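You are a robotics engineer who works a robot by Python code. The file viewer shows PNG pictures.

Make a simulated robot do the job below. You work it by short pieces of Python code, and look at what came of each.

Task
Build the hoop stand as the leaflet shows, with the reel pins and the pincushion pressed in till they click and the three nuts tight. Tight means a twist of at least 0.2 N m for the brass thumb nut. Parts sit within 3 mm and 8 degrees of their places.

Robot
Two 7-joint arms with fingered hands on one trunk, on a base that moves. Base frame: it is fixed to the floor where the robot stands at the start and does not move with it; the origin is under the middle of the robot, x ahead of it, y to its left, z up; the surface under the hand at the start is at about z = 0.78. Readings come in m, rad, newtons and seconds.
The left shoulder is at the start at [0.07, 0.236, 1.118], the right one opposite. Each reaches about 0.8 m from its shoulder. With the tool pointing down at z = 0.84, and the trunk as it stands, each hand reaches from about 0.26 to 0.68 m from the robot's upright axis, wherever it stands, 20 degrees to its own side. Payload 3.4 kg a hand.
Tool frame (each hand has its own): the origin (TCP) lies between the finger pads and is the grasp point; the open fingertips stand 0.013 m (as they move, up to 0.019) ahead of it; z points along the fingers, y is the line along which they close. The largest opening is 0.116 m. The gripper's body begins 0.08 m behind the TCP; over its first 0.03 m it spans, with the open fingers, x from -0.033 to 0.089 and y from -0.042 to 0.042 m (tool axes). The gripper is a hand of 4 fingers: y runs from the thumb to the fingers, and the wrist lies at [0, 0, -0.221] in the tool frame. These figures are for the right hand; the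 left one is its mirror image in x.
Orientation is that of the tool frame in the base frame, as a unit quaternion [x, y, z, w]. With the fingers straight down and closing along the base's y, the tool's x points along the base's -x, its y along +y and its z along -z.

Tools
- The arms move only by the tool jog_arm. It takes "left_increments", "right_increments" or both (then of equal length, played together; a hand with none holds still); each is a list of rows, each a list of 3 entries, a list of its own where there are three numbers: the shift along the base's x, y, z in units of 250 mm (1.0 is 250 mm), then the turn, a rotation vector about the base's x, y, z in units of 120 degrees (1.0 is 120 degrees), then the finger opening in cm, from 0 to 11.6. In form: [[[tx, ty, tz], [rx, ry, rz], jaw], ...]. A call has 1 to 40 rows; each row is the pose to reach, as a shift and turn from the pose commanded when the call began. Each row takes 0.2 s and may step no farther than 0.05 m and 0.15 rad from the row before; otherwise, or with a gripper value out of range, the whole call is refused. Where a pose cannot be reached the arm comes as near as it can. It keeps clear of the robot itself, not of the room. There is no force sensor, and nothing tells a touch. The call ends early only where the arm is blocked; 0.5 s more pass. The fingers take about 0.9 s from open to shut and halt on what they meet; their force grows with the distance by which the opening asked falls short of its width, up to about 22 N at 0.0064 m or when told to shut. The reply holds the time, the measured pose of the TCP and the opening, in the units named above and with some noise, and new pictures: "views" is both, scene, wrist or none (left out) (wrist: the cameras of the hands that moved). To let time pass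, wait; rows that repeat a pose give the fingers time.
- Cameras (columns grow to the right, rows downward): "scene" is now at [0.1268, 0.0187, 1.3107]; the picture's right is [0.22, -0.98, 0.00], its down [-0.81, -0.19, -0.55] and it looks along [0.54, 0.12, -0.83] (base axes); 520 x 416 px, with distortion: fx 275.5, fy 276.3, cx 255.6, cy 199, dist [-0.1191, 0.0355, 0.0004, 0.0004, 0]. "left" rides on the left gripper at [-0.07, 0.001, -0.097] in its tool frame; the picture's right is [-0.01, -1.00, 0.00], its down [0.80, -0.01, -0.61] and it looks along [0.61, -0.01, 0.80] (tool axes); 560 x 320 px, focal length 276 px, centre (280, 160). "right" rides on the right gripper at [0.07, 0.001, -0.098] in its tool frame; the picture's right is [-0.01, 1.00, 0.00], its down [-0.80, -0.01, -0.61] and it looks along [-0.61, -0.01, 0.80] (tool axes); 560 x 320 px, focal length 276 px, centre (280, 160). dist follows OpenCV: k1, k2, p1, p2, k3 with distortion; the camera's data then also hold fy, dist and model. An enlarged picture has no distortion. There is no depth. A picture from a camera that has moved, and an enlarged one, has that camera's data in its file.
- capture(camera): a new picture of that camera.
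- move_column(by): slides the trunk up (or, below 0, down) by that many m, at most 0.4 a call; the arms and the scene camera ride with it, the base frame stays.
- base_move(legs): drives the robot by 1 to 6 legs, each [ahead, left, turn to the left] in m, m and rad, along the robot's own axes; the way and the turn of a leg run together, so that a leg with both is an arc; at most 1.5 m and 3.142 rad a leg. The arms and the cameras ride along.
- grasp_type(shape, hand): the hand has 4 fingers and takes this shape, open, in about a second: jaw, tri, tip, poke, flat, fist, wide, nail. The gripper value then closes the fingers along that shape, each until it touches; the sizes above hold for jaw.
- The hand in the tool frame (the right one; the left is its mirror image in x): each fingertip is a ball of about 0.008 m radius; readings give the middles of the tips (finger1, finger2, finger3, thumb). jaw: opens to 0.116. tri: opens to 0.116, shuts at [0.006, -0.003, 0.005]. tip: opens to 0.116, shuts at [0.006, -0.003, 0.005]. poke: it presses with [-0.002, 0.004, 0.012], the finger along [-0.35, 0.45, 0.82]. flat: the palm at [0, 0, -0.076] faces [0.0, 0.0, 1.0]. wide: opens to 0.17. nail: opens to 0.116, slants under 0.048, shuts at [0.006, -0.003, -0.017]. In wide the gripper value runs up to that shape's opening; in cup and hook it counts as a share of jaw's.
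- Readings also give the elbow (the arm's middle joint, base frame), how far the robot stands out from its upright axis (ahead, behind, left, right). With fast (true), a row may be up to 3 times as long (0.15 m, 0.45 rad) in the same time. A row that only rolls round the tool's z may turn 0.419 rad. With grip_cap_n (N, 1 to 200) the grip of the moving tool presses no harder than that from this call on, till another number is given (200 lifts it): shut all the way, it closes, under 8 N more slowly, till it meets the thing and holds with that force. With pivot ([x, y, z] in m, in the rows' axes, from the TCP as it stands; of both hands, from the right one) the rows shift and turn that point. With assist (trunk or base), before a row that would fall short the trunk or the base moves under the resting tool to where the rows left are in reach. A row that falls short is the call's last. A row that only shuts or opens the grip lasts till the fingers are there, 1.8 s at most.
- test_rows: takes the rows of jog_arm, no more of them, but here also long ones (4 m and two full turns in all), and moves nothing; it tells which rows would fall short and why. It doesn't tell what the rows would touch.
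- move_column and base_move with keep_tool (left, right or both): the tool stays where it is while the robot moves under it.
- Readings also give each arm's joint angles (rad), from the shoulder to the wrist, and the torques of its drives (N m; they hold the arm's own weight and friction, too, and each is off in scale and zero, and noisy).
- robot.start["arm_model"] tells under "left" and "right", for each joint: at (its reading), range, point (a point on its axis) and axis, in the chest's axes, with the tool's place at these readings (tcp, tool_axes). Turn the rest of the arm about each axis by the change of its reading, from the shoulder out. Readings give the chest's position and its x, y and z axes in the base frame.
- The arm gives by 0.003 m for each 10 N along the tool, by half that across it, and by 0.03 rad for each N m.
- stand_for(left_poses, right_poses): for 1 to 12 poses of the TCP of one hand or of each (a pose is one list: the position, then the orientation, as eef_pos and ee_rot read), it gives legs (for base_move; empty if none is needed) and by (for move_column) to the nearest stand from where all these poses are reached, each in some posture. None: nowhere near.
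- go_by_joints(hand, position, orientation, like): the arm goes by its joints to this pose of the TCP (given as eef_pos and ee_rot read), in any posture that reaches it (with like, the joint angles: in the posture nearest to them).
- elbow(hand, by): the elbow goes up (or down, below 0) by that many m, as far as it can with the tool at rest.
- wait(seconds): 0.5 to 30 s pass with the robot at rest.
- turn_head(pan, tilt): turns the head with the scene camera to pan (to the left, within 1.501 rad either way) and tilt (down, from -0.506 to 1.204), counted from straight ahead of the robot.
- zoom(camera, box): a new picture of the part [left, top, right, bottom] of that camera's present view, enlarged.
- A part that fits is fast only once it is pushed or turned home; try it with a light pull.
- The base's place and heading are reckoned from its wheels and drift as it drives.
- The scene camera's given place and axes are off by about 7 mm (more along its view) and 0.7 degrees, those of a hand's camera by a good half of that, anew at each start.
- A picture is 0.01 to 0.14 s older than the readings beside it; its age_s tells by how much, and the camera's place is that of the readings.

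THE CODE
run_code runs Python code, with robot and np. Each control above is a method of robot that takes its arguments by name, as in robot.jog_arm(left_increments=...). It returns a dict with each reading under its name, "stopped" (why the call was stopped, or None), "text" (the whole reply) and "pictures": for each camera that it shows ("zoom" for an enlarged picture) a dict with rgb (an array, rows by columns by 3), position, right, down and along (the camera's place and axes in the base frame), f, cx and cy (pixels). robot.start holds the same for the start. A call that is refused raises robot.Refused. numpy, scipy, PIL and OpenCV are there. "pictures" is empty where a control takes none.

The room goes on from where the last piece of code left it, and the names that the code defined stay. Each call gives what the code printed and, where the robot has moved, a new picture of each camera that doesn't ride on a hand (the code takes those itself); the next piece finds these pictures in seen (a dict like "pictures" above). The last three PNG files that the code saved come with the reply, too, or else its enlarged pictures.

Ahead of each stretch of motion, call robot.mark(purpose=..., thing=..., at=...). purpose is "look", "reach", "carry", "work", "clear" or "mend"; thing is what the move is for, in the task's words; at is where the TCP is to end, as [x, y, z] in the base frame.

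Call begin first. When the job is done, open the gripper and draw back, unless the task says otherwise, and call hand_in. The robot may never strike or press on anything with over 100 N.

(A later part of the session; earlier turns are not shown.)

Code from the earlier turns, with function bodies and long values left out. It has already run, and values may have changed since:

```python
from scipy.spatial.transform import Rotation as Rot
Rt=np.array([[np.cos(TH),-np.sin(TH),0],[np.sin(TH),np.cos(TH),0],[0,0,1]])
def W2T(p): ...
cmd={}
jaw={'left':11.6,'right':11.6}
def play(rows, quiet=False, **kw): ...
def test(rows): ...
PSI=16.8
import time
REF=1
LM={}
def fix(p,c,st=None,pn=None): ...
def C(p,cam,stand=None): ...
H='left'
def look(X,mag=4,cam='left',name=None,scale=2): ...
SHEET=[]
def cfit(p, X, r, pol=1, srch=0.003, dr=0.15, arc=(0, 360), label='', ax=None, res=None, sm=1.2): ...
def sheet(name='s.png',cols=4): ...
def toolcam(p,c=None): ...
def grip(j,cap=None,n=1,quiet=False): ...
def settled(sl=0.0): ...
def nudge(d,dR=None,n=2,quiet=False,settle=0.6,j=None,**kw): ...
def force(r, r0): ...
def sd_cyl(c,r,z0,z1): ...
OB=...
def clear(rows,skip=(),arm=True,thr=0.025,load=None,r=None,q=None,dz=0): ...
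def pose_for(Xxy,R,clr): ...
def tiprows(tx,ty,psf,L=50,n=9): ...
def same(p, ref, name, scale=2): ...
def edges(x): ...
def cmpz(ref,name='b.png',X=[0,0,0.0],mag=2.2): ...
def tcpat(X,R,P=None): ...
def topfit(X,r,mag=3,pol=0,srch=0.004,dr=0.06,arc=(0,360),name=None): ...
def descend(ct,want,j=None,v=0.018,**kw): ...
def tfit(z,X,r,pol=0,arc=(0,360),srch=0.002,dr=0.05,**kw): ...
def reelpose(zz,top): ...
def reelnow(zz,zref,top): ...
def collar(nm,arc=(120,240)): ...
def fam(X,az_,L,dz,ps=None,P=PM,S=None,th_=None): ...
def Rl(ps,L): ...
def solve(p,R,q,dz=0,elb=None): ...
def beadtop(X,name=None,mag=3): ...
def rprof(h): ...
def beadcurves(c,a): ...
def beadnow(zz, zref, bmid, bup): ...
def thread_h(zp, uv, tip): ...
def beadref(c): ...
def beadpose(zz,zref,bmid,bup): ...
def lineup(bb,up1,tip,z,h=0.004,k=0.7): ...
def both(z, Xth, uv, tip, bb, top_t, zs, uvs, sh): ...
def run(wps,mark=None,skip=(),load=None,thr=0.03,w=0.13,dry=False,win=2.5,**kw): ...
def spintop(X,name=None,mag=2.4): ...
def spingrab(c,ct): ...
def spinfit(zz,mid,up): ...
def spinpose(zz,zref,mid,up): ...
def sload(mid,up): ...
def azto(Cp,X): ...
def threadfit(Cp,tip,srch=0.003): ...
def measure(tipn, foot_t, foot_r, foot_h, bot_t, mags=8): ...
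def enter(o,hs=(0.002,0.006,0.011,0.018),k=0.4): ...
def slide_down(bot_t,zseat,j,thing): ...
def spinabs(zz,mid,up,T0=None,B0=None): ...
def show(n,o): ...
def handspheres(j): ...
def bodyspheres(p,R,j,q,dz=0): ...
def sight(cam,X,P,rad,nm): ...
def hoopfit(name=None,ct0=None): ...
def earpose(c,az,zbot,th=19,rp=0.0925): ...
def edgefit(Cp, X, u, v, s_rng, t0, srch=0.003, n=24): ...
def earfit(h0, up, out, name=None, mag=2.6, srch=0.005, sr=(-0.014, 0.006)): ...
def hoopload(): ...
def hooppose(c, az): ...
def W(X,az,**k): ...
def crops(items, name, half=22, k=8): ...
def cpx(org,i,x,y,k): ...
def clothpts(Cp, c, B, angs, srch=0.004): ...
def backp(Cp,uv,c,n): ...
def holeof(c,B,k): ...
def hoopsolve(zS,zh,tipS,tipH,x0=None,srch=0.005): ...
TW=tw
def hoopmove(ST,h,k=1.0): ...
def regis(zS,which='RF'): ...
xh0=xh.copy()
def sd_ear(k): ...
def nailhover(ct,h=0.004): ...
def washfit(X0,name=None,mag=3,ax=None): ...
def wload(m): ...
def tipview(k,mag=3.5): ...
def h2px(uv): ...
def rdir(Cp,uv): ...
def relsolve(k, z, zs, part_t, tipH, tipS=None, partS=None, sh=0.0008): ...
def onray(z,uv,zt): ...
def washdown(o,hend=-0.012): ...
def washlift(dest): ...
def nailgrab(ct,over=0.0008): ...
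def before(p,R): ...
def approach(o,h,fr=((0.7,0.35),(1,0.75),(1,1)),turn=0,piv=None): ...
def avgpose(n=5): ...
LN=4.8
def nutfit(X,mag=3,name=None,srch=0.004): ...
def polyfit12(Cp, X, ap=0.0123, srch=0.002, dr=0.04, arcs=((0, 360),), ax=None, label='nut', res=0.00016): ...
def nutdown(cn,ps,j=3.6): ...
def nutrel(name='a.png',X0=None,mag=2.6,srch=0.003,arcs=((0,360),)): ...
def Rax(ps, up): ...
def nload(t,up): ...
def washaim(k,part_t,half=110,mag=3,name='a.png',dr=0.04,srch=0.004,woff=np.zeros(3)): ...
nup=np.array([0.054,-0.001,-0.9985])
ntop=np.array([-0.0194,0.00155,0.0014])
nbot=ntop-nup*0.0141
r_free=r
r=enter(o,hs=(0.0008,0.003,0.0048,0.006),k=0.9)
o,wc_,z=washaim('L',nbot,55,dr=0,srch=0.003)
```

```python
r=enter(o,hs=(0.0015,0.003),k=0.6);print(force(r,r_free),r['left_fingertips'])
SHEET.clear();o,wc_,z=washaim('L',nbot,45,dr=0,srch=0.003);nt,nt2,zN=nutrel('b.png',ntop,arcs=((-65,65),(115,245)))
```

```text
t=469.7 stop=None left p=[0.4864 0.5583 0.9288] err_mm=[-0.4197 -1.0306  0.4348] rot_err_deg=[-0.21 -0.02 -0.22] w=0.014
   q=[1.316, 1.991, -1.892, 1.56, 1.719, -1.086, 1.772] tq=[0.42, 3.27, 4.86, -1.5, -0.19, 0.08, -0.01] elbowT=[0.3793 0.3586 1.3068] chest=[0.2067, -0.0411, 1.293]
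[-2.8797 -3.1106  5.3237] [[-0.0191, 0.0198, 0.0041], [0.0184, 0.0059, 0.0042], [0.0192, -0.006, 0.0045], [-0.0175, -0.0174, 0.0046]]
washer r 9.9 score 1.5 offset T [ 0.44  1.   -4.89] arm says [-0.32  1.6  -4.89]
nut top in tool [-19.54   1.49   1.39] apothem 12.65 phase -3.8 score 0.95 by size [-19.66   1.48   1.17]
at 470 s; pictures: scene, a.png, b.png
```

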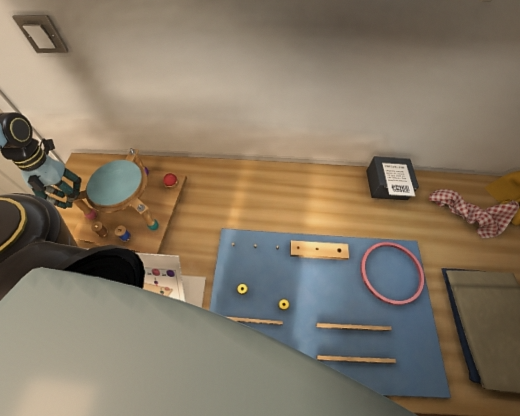

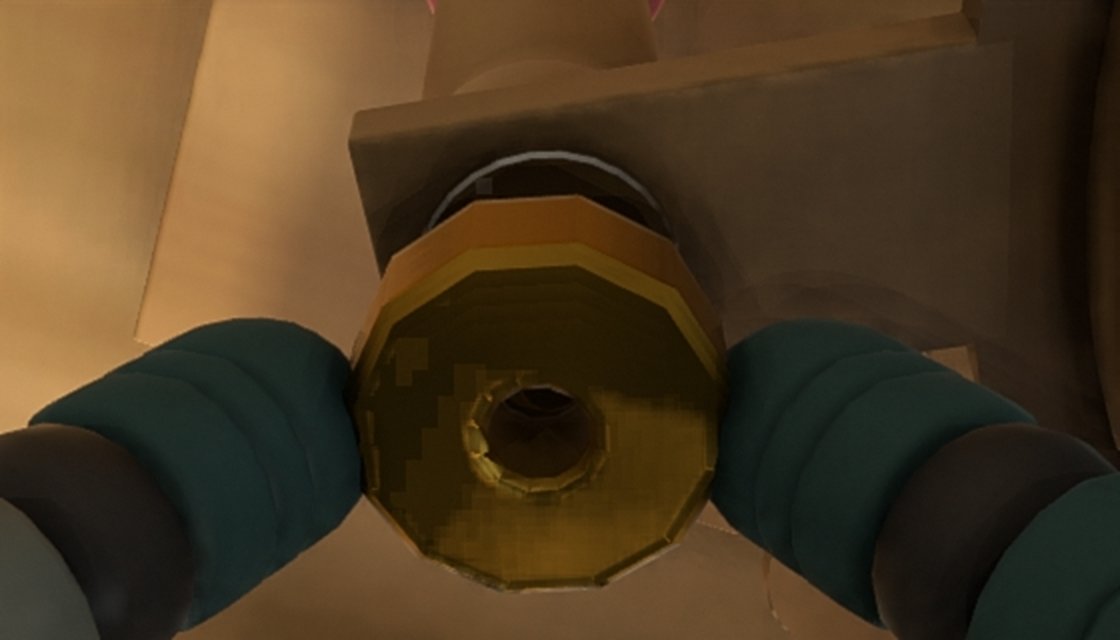

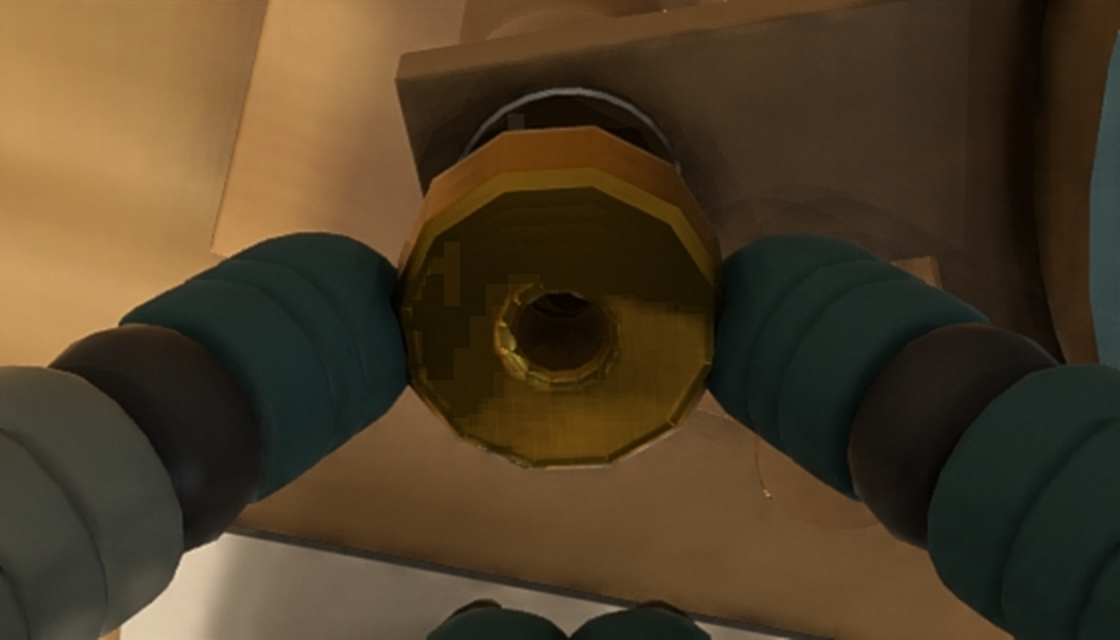

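```python
def turnrows(piv,deg,dl=(0,0,0),feed=0.0,step=0.145,j=None,ease=True):
    p0,R0=cmd[H];X=p0+R0.apply(piv);A=np.radians(abs(deg));n=max(1,int(np.ceil(A/step+(1.0 if ease else 0))))
    w=np.ones(n)
    if ease and n>2: w[0]=w[-1]=0.5
    s=np.cumsum(w)/w.sum();rows=[]
    for i,k in enumerate(s):
        R=Rot.from_rotvec([0,0,np.radians(deg)*k])*R0;rows.append((X+np.array(dl)*min(1,(i+1)/3)-[0,0,feed*k]-R.apply(piv),R,jaw[H] if j is None else j))
    return rows
NP=np.array([-0.0195,0.0013,0.0045])
rows=turnrows(NP,-100,np.r_[-o[:2]*0.6,0],0.0003);clear(rows,skip=('rodL','wL'))
robot.mark(purpose='work',thing='brass thumb nut',at=[float(x) for x in rows[-1][0]])
r=play({H:rows});time.sleep(0.3);print(force(r,r_free),r['left_fingertips'])
SHEET.clear();o,wc_,z=washaim('L',nbot,45,dr=0,srch=0.003);nt,nt2,zN=nutrel(None,ntop,arcs=((-65,65),(115,245)));zs=look(LM['tipL']+[0,0,0.0],6,'scene','b.png')
```

```text
14 rows; earL 12mm(f-11,13), spL 16mm(f-11,13), flange 24mm(f-1-1,0), hoop 24mm(f-1-1,0)
   ik err 0.0 joint margin 0.59 end q [ 1.36  1.96 -1.92  1.51  1.63 -1.04  0.05] elbow [0.3843 0.3571 1.3012]
t=472.8 stop=None left p=[0.4945 0.5862 0.9282] err_mm=[ 0.4703 -1.0032  0.1348] rot_err_deg=[0.2  0.58 0.42] w=0.0135
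   q=[1.316, 1.981, -1.883, 1.536, 1.627, -1.042, 0.073] tq=[0.01, 3.3, 4.7, -1.0, -0.03, -0.18, -0.07] elbowT=[0.3833 0.3593 1.3017] chest=[0.2065, -0.0405, 1.289]
[-1.6377 -1.5464  3.9306] [[-0.0191, 0.0198, 0.0041], [0.0184, 0.0059, 0.0042], [0.0192, -0.006, 0.0045], [-0.018, -0.0168, 0.004]]
washer r 9.9 score 1.34 offset T [-1.87 -1.51 -6.31] arm says [-1.62  0.07 -6.31]
nut top in tool [-19.05   2.03   1.42] apothem 12.2 phase -4.0 score 1.09 by size [-17.32   2.07   4.81]
at 473 s; pictures: scene, a.png, b.png
```

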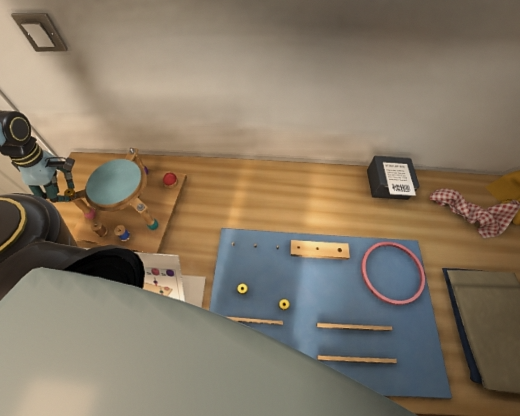

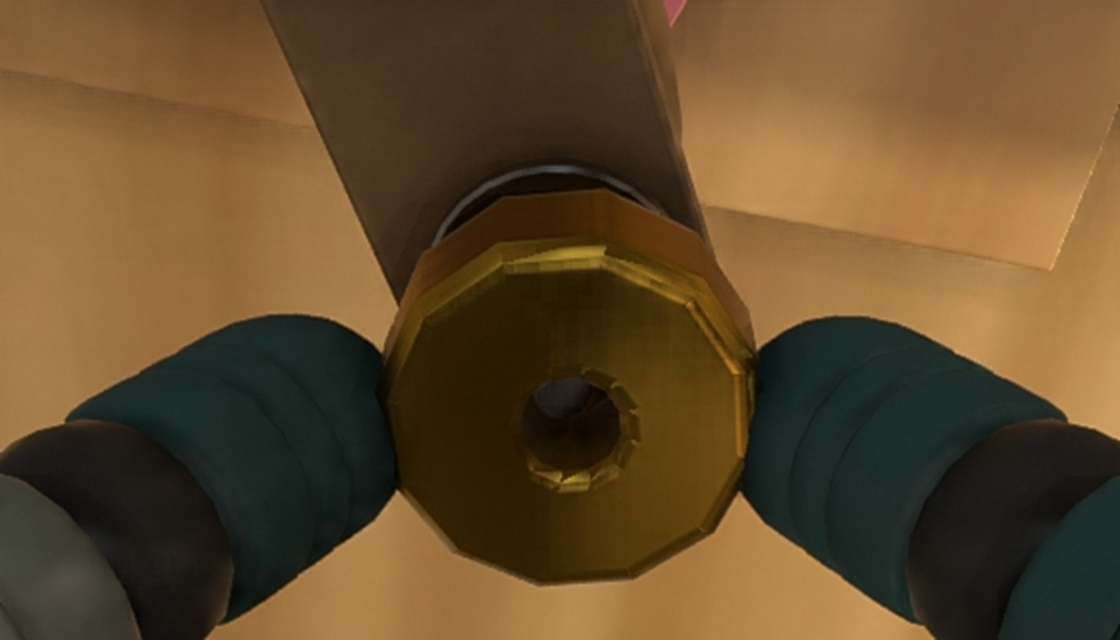

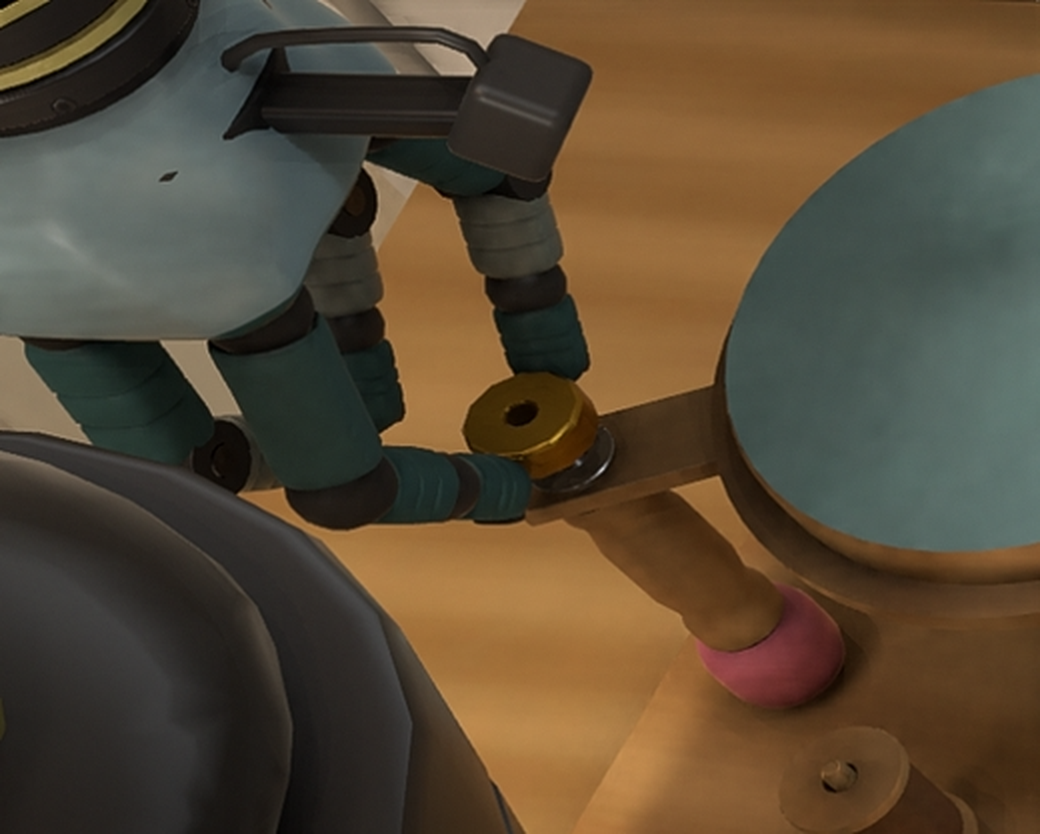

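```python
def nutz(k,zs,guess=None,name=None):
    # height of the nut's top from the scene picture, taking the nut to lie on the rod's axis
    Cs=fix(C(zs,'scene',REF),np.zeros(6),None,xh0[12:18]);X=np.r_[LM['tip'+k][:2],guess or 0.926]
    h,rr,sc=cfit(Cs,X,0.0037,1,srch=0.005,dr=0.0,label='bore');v=(X-Cs['position']);t=np.linalg.norm(v[:2])/abs(v[2]);u=v[:2]/np.linalg.norm(v[:2]);e=(h-X)[:2]
    print('nut top z',round(X[2]+e@u/t,4),'sideways mm',round((e[0]*-u[1]+e[1]*u[0])*1000,2),'score',round(sc,2));return X[2]+e@u/t
zt=nutz('L',zs)
rows=turnrows(NP,-110,np.r_[-o[:2]*0.55,0],0.0003);clear(rows,skip=('rodL','wL'))
r=play({H:rows});time.sleep(0.3);print(force(r,r_free),r['left_fingertips'])
SHEET.clear();o,wc_,z=washaim('L',nbot,40,dr=0,srch=0.003);nt,nt2,zN=nutrel(None,ntop,arcs=((-65,65),(115,245)));zs=look(LM['tipL']+[0,0,0.0],6,'scene','b.png');zt=nutz('L',zs);sheet('s.png')
```

```text
nut top z 0.9239 sideways mm 1.06 score 0.51
15 rows; earL 12mm(f-11,14), hoop 12mm(f11,14), spL 15mm(f-11,14), flange 16mm(f11,14)
   ik err 0.0 joint margin 0.6 end q [ 1.41  1.96 -1.93  1.5   1.7  -1.01 -1.9 ] elbow [0.386  0.3576 1.2918]
t=476.4 stop=None left p=[0.5232 0.571  0.9266] err_mm=[ 0.9812 -1.8729 -1.1652] rot_err_deg=[ 0.22 -0.    0.16] w=0.0133
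   q=[1.417, 1.97, -1.941, 1.527, 1.681, -1.0, -1.88] tq=[-0.45, 2.6, 4.88, -1.56, -0.29, -0.34, -0.01] elbowT=[0.3842 0.3582 1.2942] chest=[0.2073, -0.0401, 1.2897]
[-4.423  -3.975   8.1449] [[-0.0192, 0.0196, 0.0053], [0.0184, 0.0059, 0.0042], [0.0192, -0.006, 0.0045], [-0.018, -0.0168, 0.004]]
washer r 9.9 score 1.27 offset T [-1.06  1.26 -8.14] arm says [-0.67  1.65 -8.14]
nut top in tool [-19.12   1.94   1.42] apothem 12.1 phase -7.5 score 0.87 by size [-16.96   1.98   5.65]
nut top z 0.9229 sideways mm 1.62 score 0.41
at 476 s; pictures: scene, a.png, b.png, s.png
```

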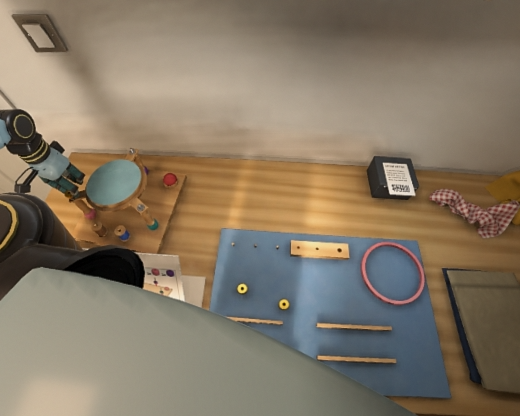

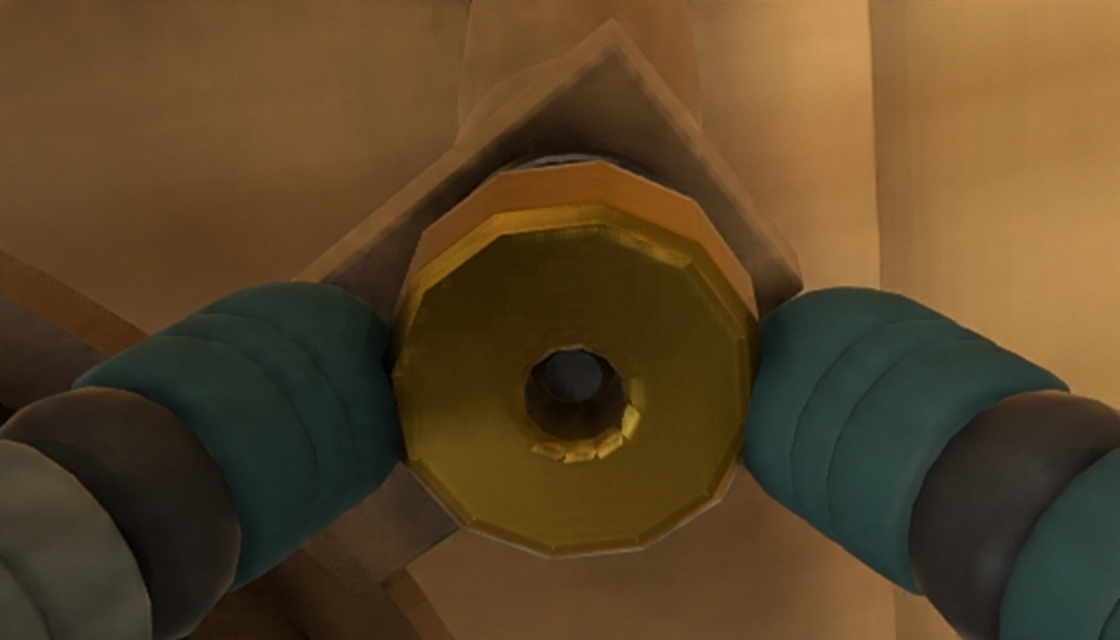

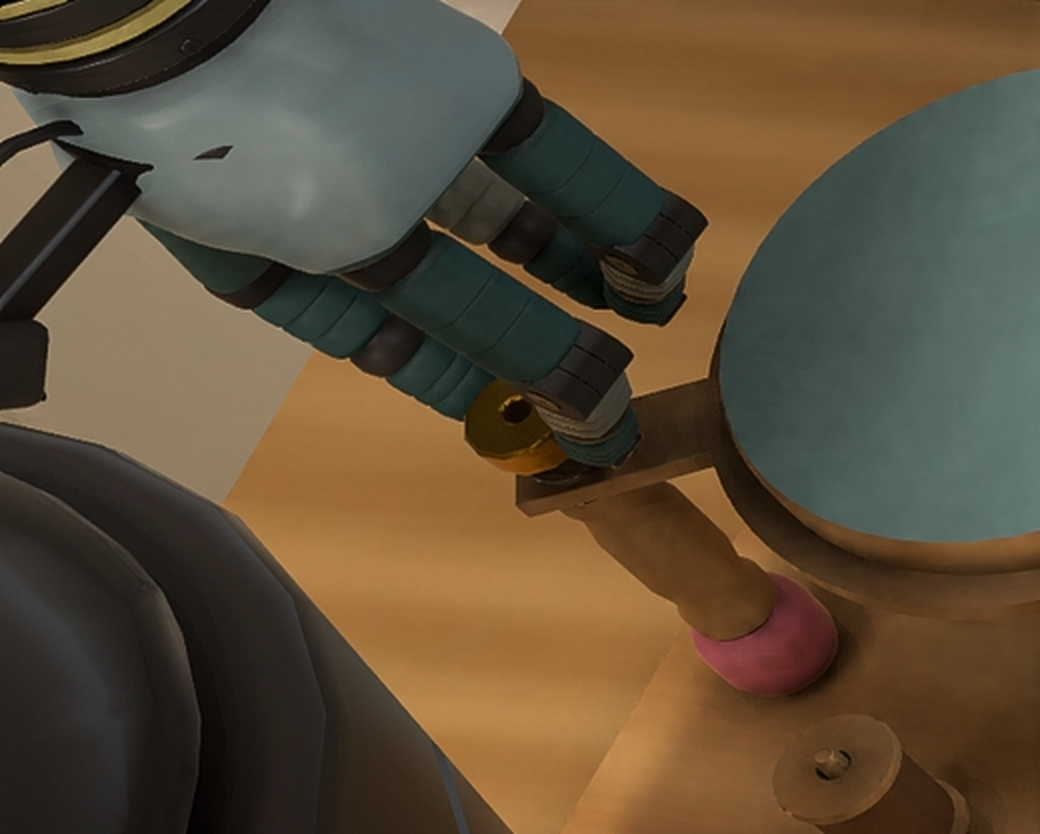

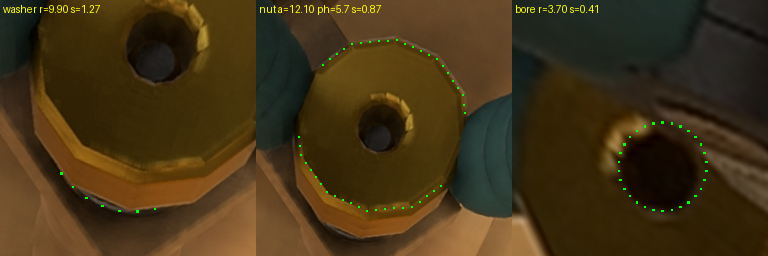

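```python
s=settled();zA=look(s[0]+s[1].apply(ntop),6,'left','b.png')
r=grip(3.6);time.sleep(0.3)
s=settled();zB=look(s[0]+s[1].apply(ntop),6,'left','a.png');print(W2T(avgpose()[0]))
zs=look(LM['tipL']+[0,0,0.0],6,'scene','c.png');SHEET.clear();zt=nutz('L',zs)
```

```text
t=478.0 stop=None left p=[0.5211 0.5731 0.9295] err_mm=[-1.1188  0.2271  1.7348] rot_err_deg=[ 0.21 -0.    0.5 ] w=0.0372
   q=[1.417, 1.972, -1.939, 1.525, 1.681, -1.002, -1.881] tq=[0.73, 1.64, 5.19, 0.25, 0.38, -0.01, -0.04] elbowT=[0.3838 0.361  1.2936] chest=[0.2077, -0.0395, 1.2899]
   tips [[-0.0197, 0.0264, 0.004], [0.0191, 0.024, 0.0038], [0.019, -0.0258, 0.0034], [-0.018, -0.0264, 0.0042]]
[0.6647 0.4003 0.9267]
nut top z 0.9226 sideways mm 0.84 score 0.39
at 478 s; pictures: scene, b.png, a.png, c.png
```

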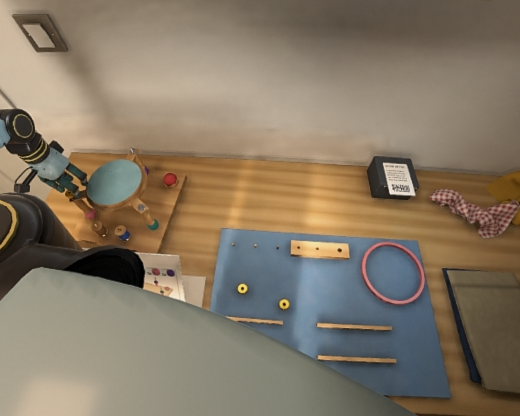

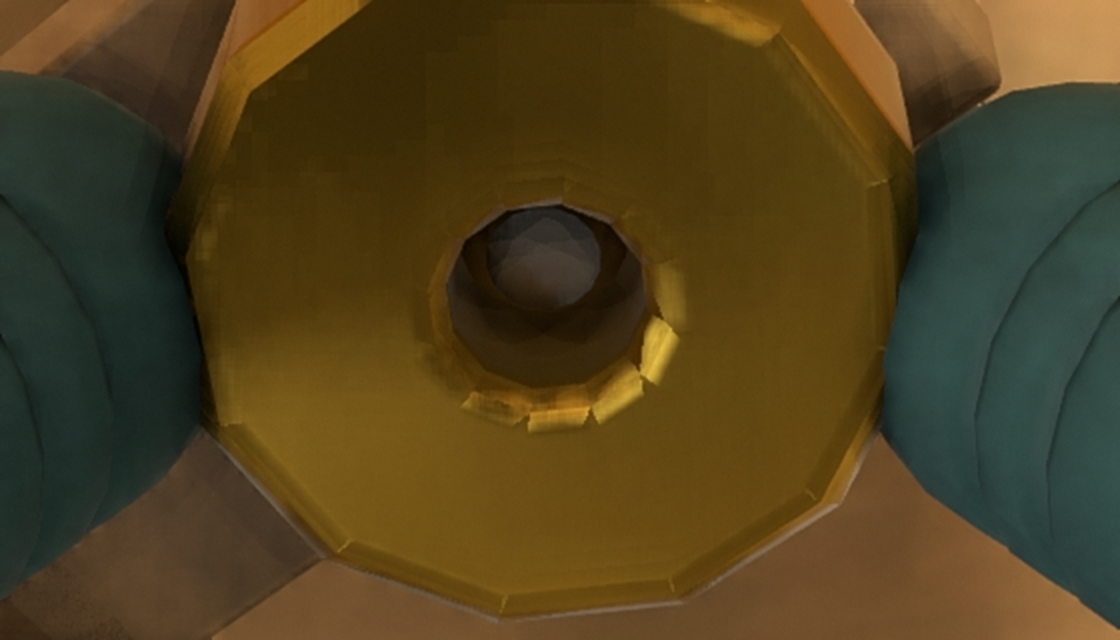

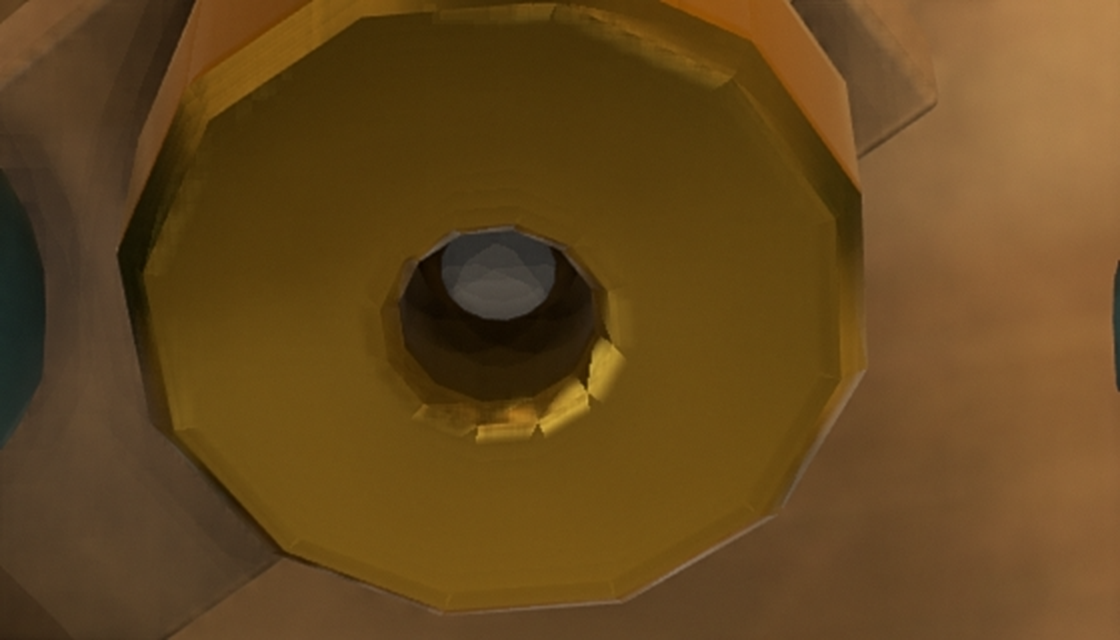

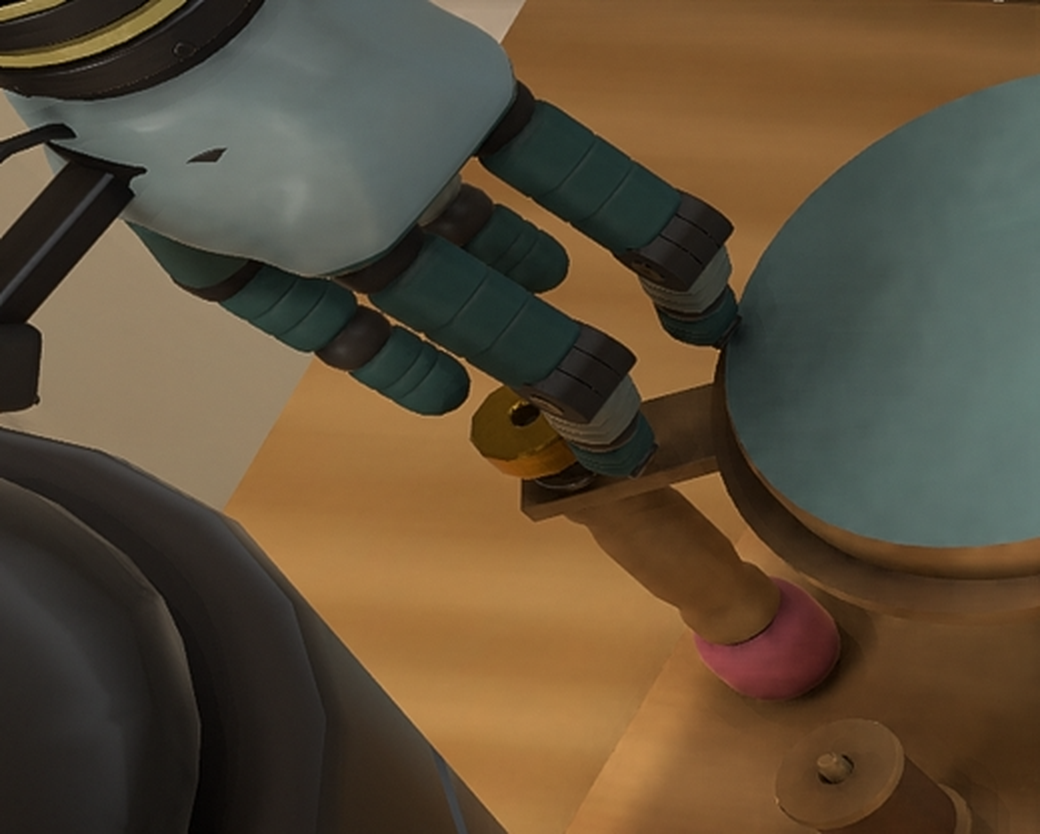

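```python
def nutpose(k,ztop,name='a.png',arcs=((0,360),),srch=0.003):
    # nut on its rod: centre of its top (world), in the tool, and table azimuth of a flat's normal
    tp,tR=avgpose();X0=tR.inv().apply(np.r_[LM['tip'+k][:2],ztop]-tp);up=tR.inv().apply([0,0,1.])
    z=look(np.r_[LM['tip'+k][:2],ztop-0.003],3,'left',name)
    c,ap,ph_,sc=polyfit12(toolcam(z),X0-up*0.0012,0.01245,srch=srch,dr=0.02,ax=-up,arcs=[(a-PSI,b-PSI) for a,b in arcs])
    Rm=Rot.align_vectors([-up],[[0,0,1]])[0].as_matrix()@Rt;n=tR.apply(Rm@[np.cos(np.radians(ph_)),np.sin(np.radians(ph_)),0])@Rt
    az=np.degrees(np.arctan2(n[1],n[0]))%30;ct=c+up*0.0012
    print('nut top in tool',(ct*1000).round(2),'T',W2T(tp+tR.apply(ct)),'apothem',round(ap*1000,2),'flat az',round(az,1),'score',round(sc,2));return ct,az,tp,tR
def psi_of(R): x=R.apply([1,0,0])@Rt;return np.degrees(np.arctan2(x[1],x[0]))
PG=np.array([-0.0188,0.0010,0.0045])     # middle of the near pinch
def windback(ct,tR,ps0,ps1,depth,j=3.5,up=0.0,P=None,ln=LN):
    # open hand round the nut from heading ps0 to ps1; the ball centres end depth under the nut's top
    P=PG if P is None else P;p0,R0=cmd[H];X1=p0+R0.apply(ct)-[0,0,depth];X0=p0+R0.apply(P)
    n=int(np.ceil(np.radians(abs(ps1-ps0))/0.145+1));w=np.ones(n);w[0]=w[-1]=0.5;s=np.cumsum(w)/w.sum();rows=[]
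    E=(R0*Rl(ps0,ln).inv()).as_rotvec()
    for i,k in enumerate(s):
        a=min(1,(i+1)/4);R=Rot.from_rotvec(E*(1-min(1,(i+1)/8)))*Rl(ps0+(ps1-ps0)*k,ln)
        X=X0+(X1-X0)*[a,a,np.clip((k-0.25)/0.5,0,1)]+[0,0,up*min(1,(i+1)/2)*np.clip((0.6-k)/0.35,0,1)];rows.append((X-R.apply(P),R,j))
    return rows
SHEET.clear();ct,az,tp,tR=nutpose('L',0.9226);ps0=psi_of(cmd[H][1]);print(ps0)
ps1=az+30*np.floor((222-az)/30);print(ps1)
rows=windback(ct,tR,ps0,ps1,0.0047,up=0.001);OB['nutL']=sd_cyl(W2T(TW['L'])[:2],0.013,0.9126,0.9226)
q=clear(rows,skip=('rodL','wL'),thr=0.015);print(test({H:rows})[:80]);sheet('s.png')
```

```text
nut top in tool [-18.46   3.69   2.92] T [0.6461 0.4014 0.9226] apothem 12.33 flat az 20.5 score 0.86
-15.00192842362079
200.47097892737696
27 rows; nutL 0mm(f-11,0), hoop 2mm(f11,0), earL 8mm(f-1-1,23), flange 9mm(f-1-1,26), spL 15mm(f-11,19)
   ik err 0.0 joint margin 0.59 end q [ 1.32  1.96 -1.89  1.53  1.74 -1.1   1.87] elbow [0.3883 0.358  1.3012]
every row is in reach
left fingertips at the last pose, as now bent (base frame)
at 478 s; pictures: scene, a.png, s.png
```

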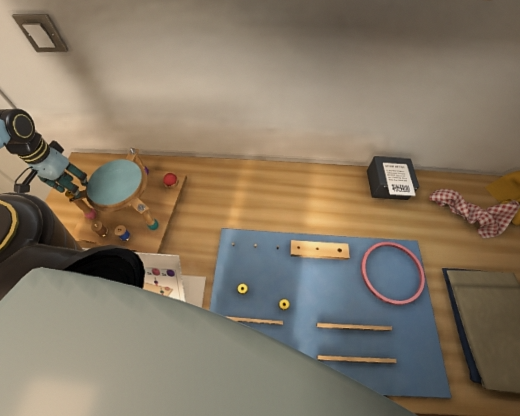

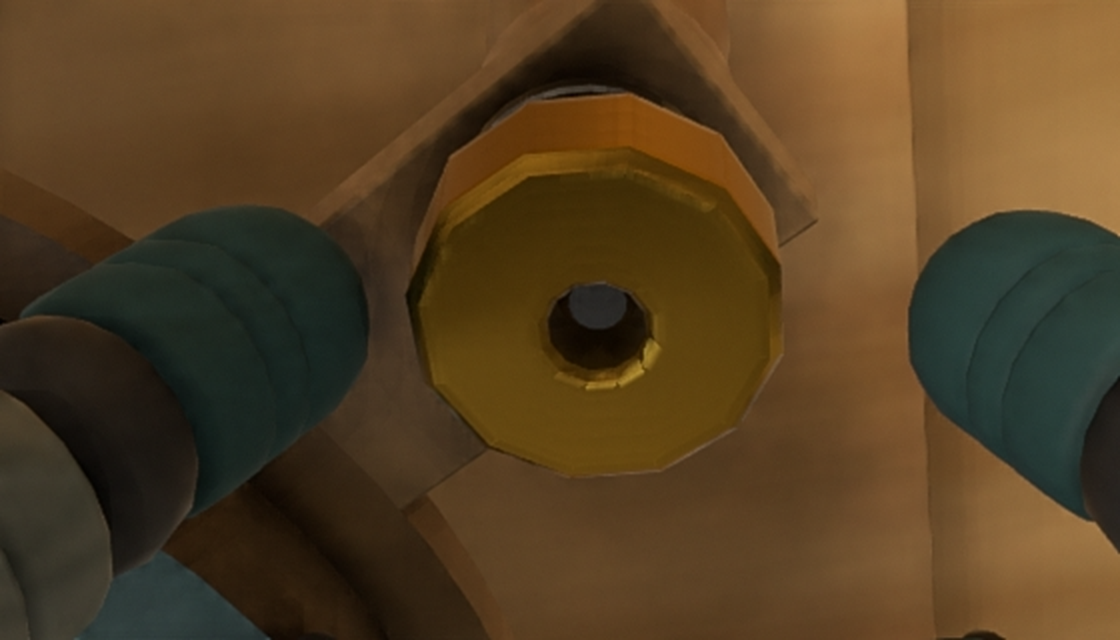

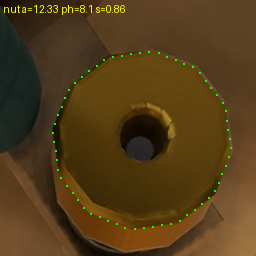

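```python
robot.mark(purpose='work',thing='brass thumb nut',at=[float(x) for x in rows[-1][0]])
r=play({H:rows});time.sleep(0.6);r_free=r
SHEET.clear();ct,az,tp,tR=nutpose('L',0.9226);print(psi_of(tR)%360)
```

```text
t=483.8 stop=None left p=[0.4902 0.555  0.9242] err_mm=[ 0.0968 -1.7036 -0.8212] rot_err_deg=[-0.37  0.15 -0.14] w=0.036
   q=[1.344, 1.969, -1.908, 1.538, 1.728, -1.114, 1.868] tq=[0.66, 2.74, 4.83, -0.91, 0.08, -0.07, 0.0] elbowT=[0.3898 0.359  1.2982] chest=[0.2068, -0.0407, 1.2916]
nut top in tool [-17.41   3.57   2.46] T [0.6457 0.3991 0.9226] apothem 12.68 flat az 21.0 score 1.08
200.38708084181735
at 484 s; pictures: scene, a.png
```

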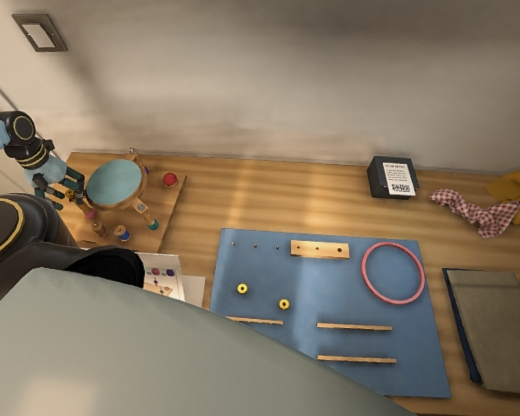

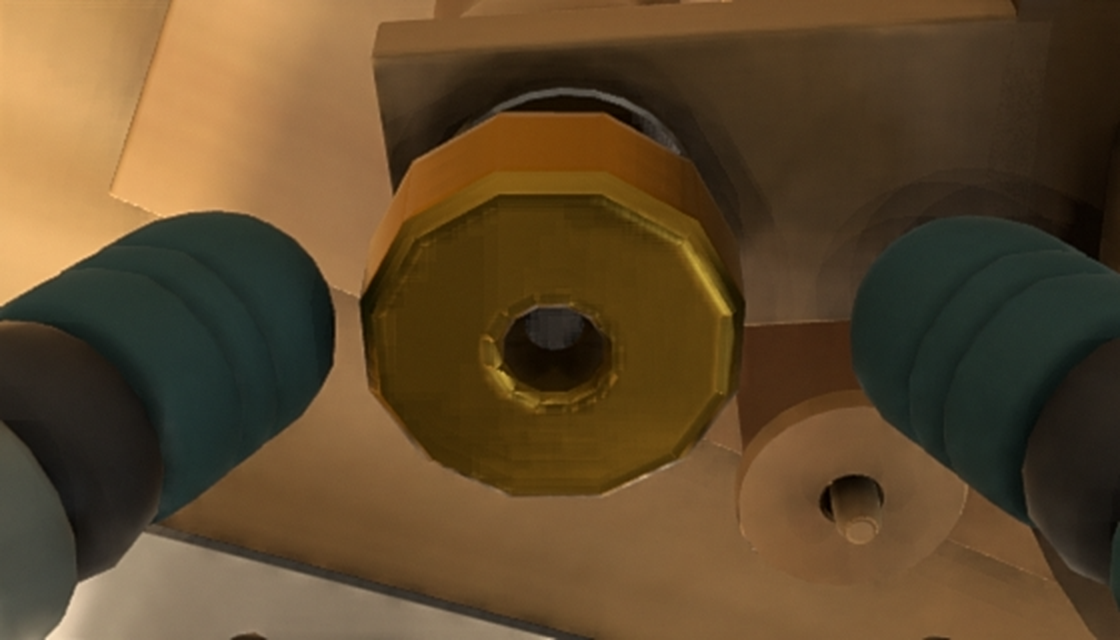

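```python
def tipdepth(name='a.png',X0=None):
    s=settled();z=look(s[0]+s[1].apply(PG-[0,0,0.004] if X0 is None else X0),4.5,'left',name);return z
p0,R0=cmd[H];d=R0.apply([0.0008,0.0026,0])+[0,0,-0.0018]
r=play({H:[(p0+d,R0,3.2),(p0+d,R0,0),(p0+d,R0,0)]},grip_cap_n=9);time.sleep(0.3);print(r['left_fingertips'],force(r,r_free))
z=tipdepth('b.png');SHEET.clear();ct,az,tp,tR=nutpose('L',0.9226,None,arcs=((-65,65),(115,245)))
```

```text
t=485.4 stop=None left p=[0.487  0.5555 0.9226] err_mm=[-0.8943 -2.7899 -0.6881] rot_err_deg=[-0.52  0.22 -0.24] w=0.0148
   q=[1.344, 1.97, -1.918, 1.532, 1.733, -1.107, 1.855] tq=[0.23, 3.06, 4.8, -1.24, -0.15, -0.03, 0.0] elbowT=[0.3859 0.3569 1.2968] chest=[0.207, -0.041, 1.2916]
[[-0.0193, 0.0202, 0.0038], [0.0188, 0.0072, 0.0049], [0.0185, -0.0102, 0.0043], [-0.018, -0.0186, 0.0056]] [ 0.5971 -0.6736 -0.1371]
nut top in tool [-19.34   0.75  -1.6 ] T [0.6467 0.3994 0.9226] apothem 12.48 flat az 20.2 score 0.97
at 485 s; pictures: scene, b.png
```

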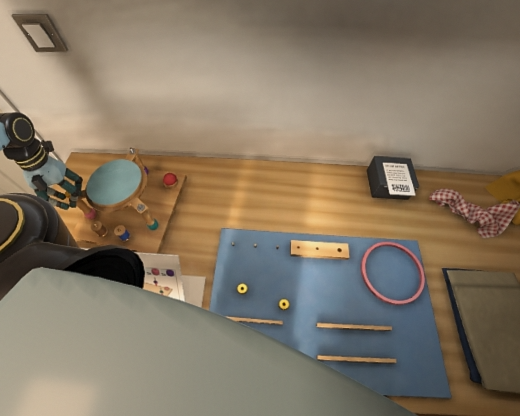

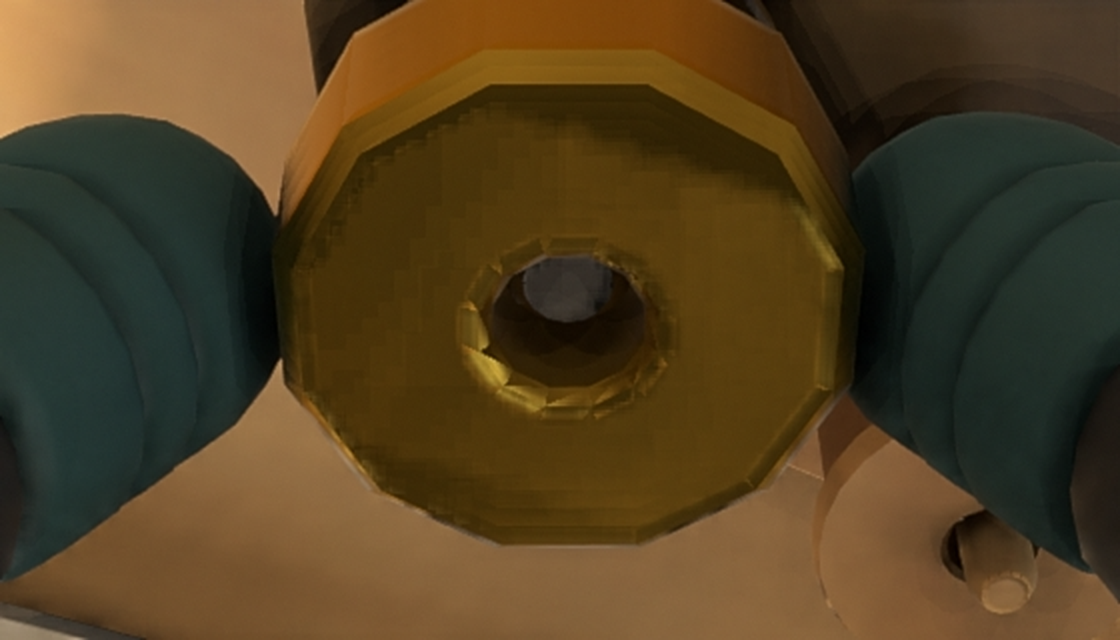

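```python
NP=np.array([-0.0190,0.0008,0.0045])
def stroke(deg,feed,dl=(0,0,0),step=0.145,**kw):
    rows=turnrows(NP,deg,dl,feed,step);clear(rows,skip=('rodL','wL','rodR','wR','rodF','wF','nutL','nutR','nutF'),thr=0.012)
    robot.mark(purpose='work',thing='brass thumb nut',at=[float(x) for x in rows[-1][0]])
    r=play({H:rows},**kw);print(r['left_fingertips']);return r
r=stroke(-100,0.0015);time.sleep(0.2)
z=tipdepth('b.png');SHEET.clear();ct,az,tp,tR=nutpose('L',0.921,None,arcs=((-65,65),(115,245)));print(psi_of(tR)%30)
zs=look(LM['tipL']+[0,0,0.0],6,'scene','c.png');zt=nutz('L',zs,0.921)
```

```text
14 rows; earL 5mm(f-1-1,13), spL 9mm(f-1-1,13)
   ik err 0.0 joint margin 0.61 end q [ 1.36  1.96 -1.94  1.51  1.6  -1.03  0.17] elbow [0.3863 0.3569 1.2982]
t=488.6 stop=None left p=[0.4932 0.5859 0.9233] err_mm=[ 0.2369 -0.3919  1.5119] rot_err_deg=[0.18 0.46 0.17] w=0.0125
   q=[1.335, 1.962, -1.92, 1.531, 1.599, -1.028, 0.192] tq=[0.67, 2.29, 4.97, -0.8, 0.17, 0.27, -0.03] elbowT=[0.3864 0.3578 1.2988] chest=[0.2069, -0.041, 1.2929]
[[-0.0192, 0.0198, 0.0042], [0.0185, 0.0046, 0.0039], [0.0185, -0.0079, 0.0051], [-0.0193, -0.0171, 0.005]]
nut top in tool [-17.47   2.02  -0.48] T [0.6453 0.4015 0.921 ] apothem 12.69 flat az 19.8 score 1.17
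10.645252481071054
nut top z 0.9224 sideways mm 1.23 score 0.41
at 489 s; pictures: scene, b.png, c.png
```

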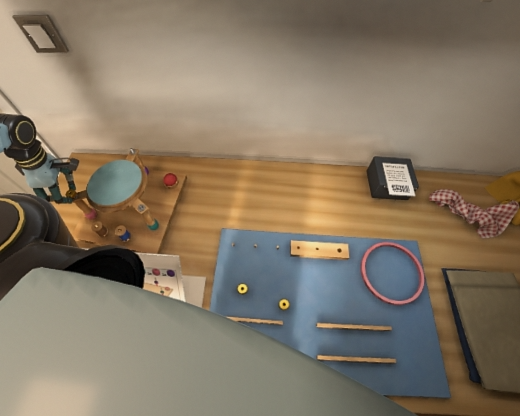

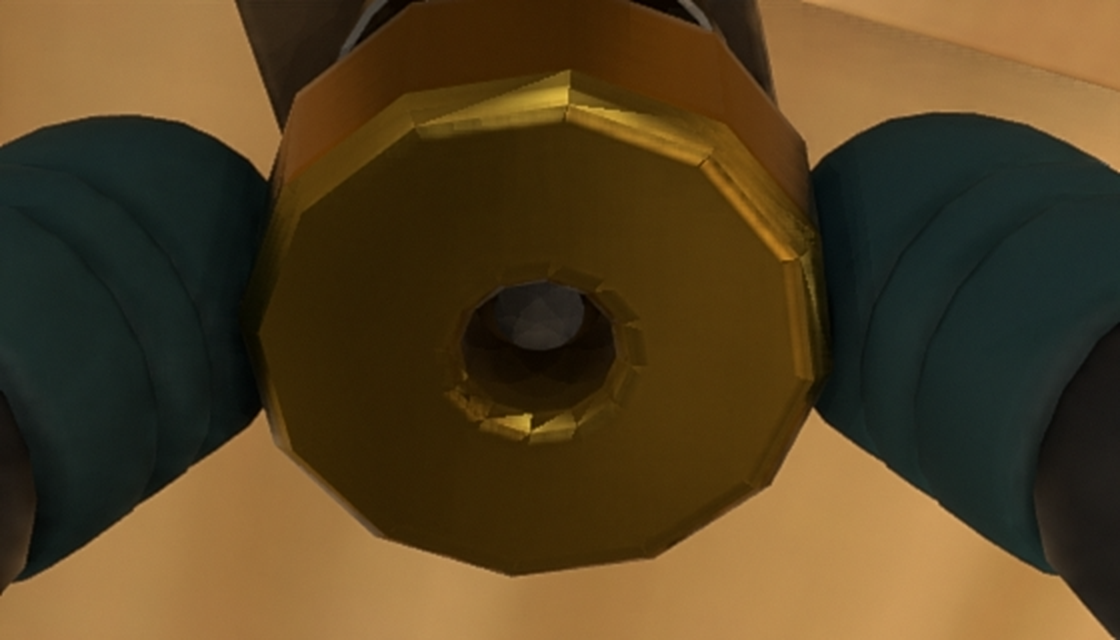

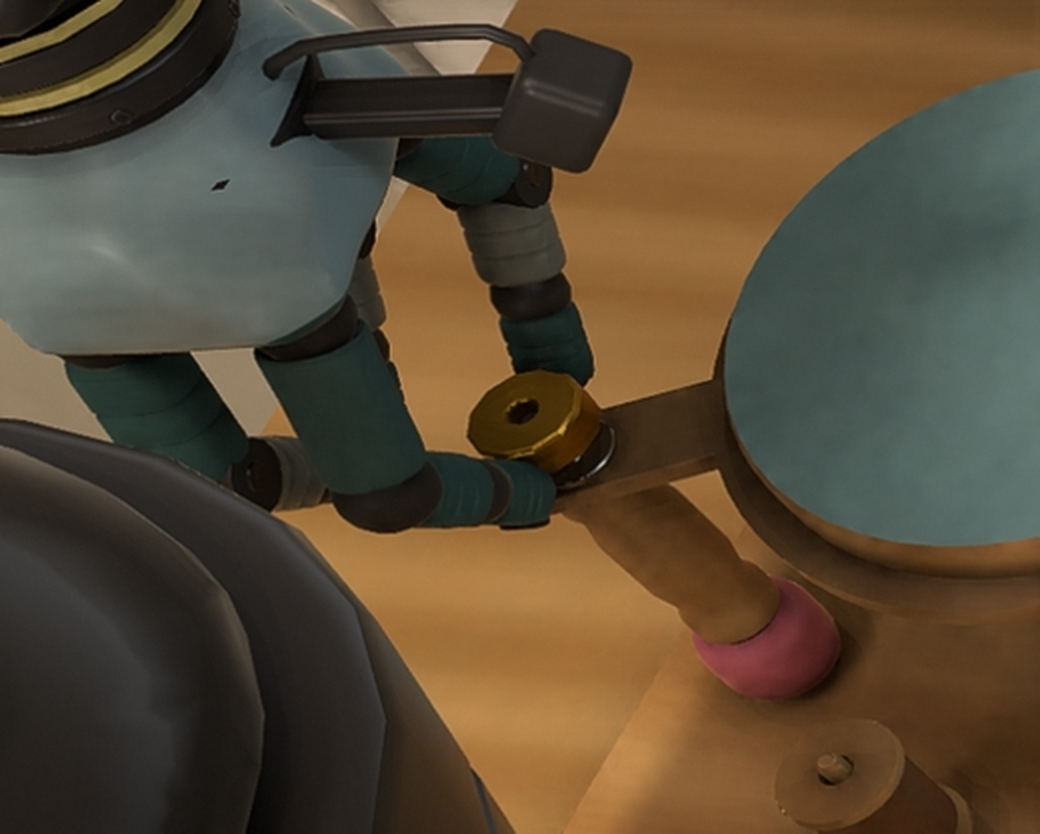

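```python
def depthfit(X0,d0=0.0038,name=None,arcs=((-65,65),(115,245))):
    # depth of the rod's tip under the nut's top, from parallax; also the nut's top centre in the tool and the flats' azimuth
    s=settled();up=s[1].inv().apply([0,0,1.]);z=look(s[0]+s[1].apply(X0-up*0.001),4,'left',name);Ct=toolcam(z);X0=np.array(X0,float)
    c,ap,ph_,sc=polyfit12(Ct,X0-up*0.0013,0.01255,srch=0.003,dr=0.025,ax=-up,arcs=[(a-PSI,b-PSI) for a,b in arcs],res=0.00012)
    c=Ct['position']+(c-Ct['position'])*(0.5+0.5*0.01255/ap)+up*0.0013
    b,rb,sb=tfit(z,c-up*0.0009,0.0033,0,srch=0.0007,dr=0.05,ax=-up,label='bore',res=0.00005)
    t,rt,st=tfit(z,b+up*(0.0009-d0),0.00195,0,arc=(-85,85),srch=0.0007,dr=0,ax=-up,label='tip',res=0.00005)
    v=t-Ct['position'];vh=v-up*(v@up);e=(t-b)@vh/np.linalg.norm(vh);d=d0-e*abs(v@up)/np.linalg.norm(vh)
    Rm=Rot.align_vectors([-up],[[0,0,1]])[0].as_matrix()@Rt;n=s[1].apply(Rm@[np.cos(np.radians(ph_)),np.sin(np.radians(ph_)),0])@Rt;az=np.degrees(np.arctan2(n[1],n[0]))%30
    print('tip depth',round(d*1000,2),'(score',round(st,2),') top in tool',(c*1000).round(1),'ap',round(ap*1000,2),'flat az',round(az,1),'hand',round(psi_of(s[1]),1),'lag',round((az-psi_of(s[1])+15)%30-15,1));return d,c,az
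SHEET.clear();d1,c1,az1=depthfit([-0.018,0.002,-0.001])
r=stroke(-95,0.0);time.sleep(0.2)
d2,c2,az2=depthfit(c1,d1,'b.png');sheet('s.png')
```

```text
tip depth 3.71 (score 0.86 ) top in tool [-16.5   1.9   0.4] ap 12.23 flat az 21.0 hand 100.6 lag 10.3
13 rows; earL 5mm(f-1-1,0), spL 9mm(f-1-1,0)
   ik err 0.0 joint margin 0.59 end q [ 1.41  1.96 -1.97  1.5   1.68 -0.95 -1.53] elbow [0.3852 0.3572 1.2948]
t=491.6 stop=None left p=[0.5195 0.5778 0.9215] err_mm=[ 0.4537 -0.1374 -0.2881] rot_err_deg=[0.32 0.07 0.14] w=0.0122
   q=[1.403, 1.974, -1.958, 1.531, 1.658, -0.948, -1.513] tq=[0.3, 2.92, 4.94, -1.65, -0.31, -0.13, -0.09] elbowT=[0.3827 0.356  1.2956] chest=[0.2081, -0.0405, 1.2916]
[[-0.0192, 0.0198, 0.0042], [0.0185, 0.0046, 0.0039], [0.0189, -0.0063, 0.0042], [-0.0192, -0.0163, 0.0037]]
tip depth 3.42 (score 1.01 ) top in tool [-14.9   2.5   1.4] ap 12.32 flat az 20.8 hand 5.6 lag -14.8
at 492 s; pictures: scene, b.png, s.png
```

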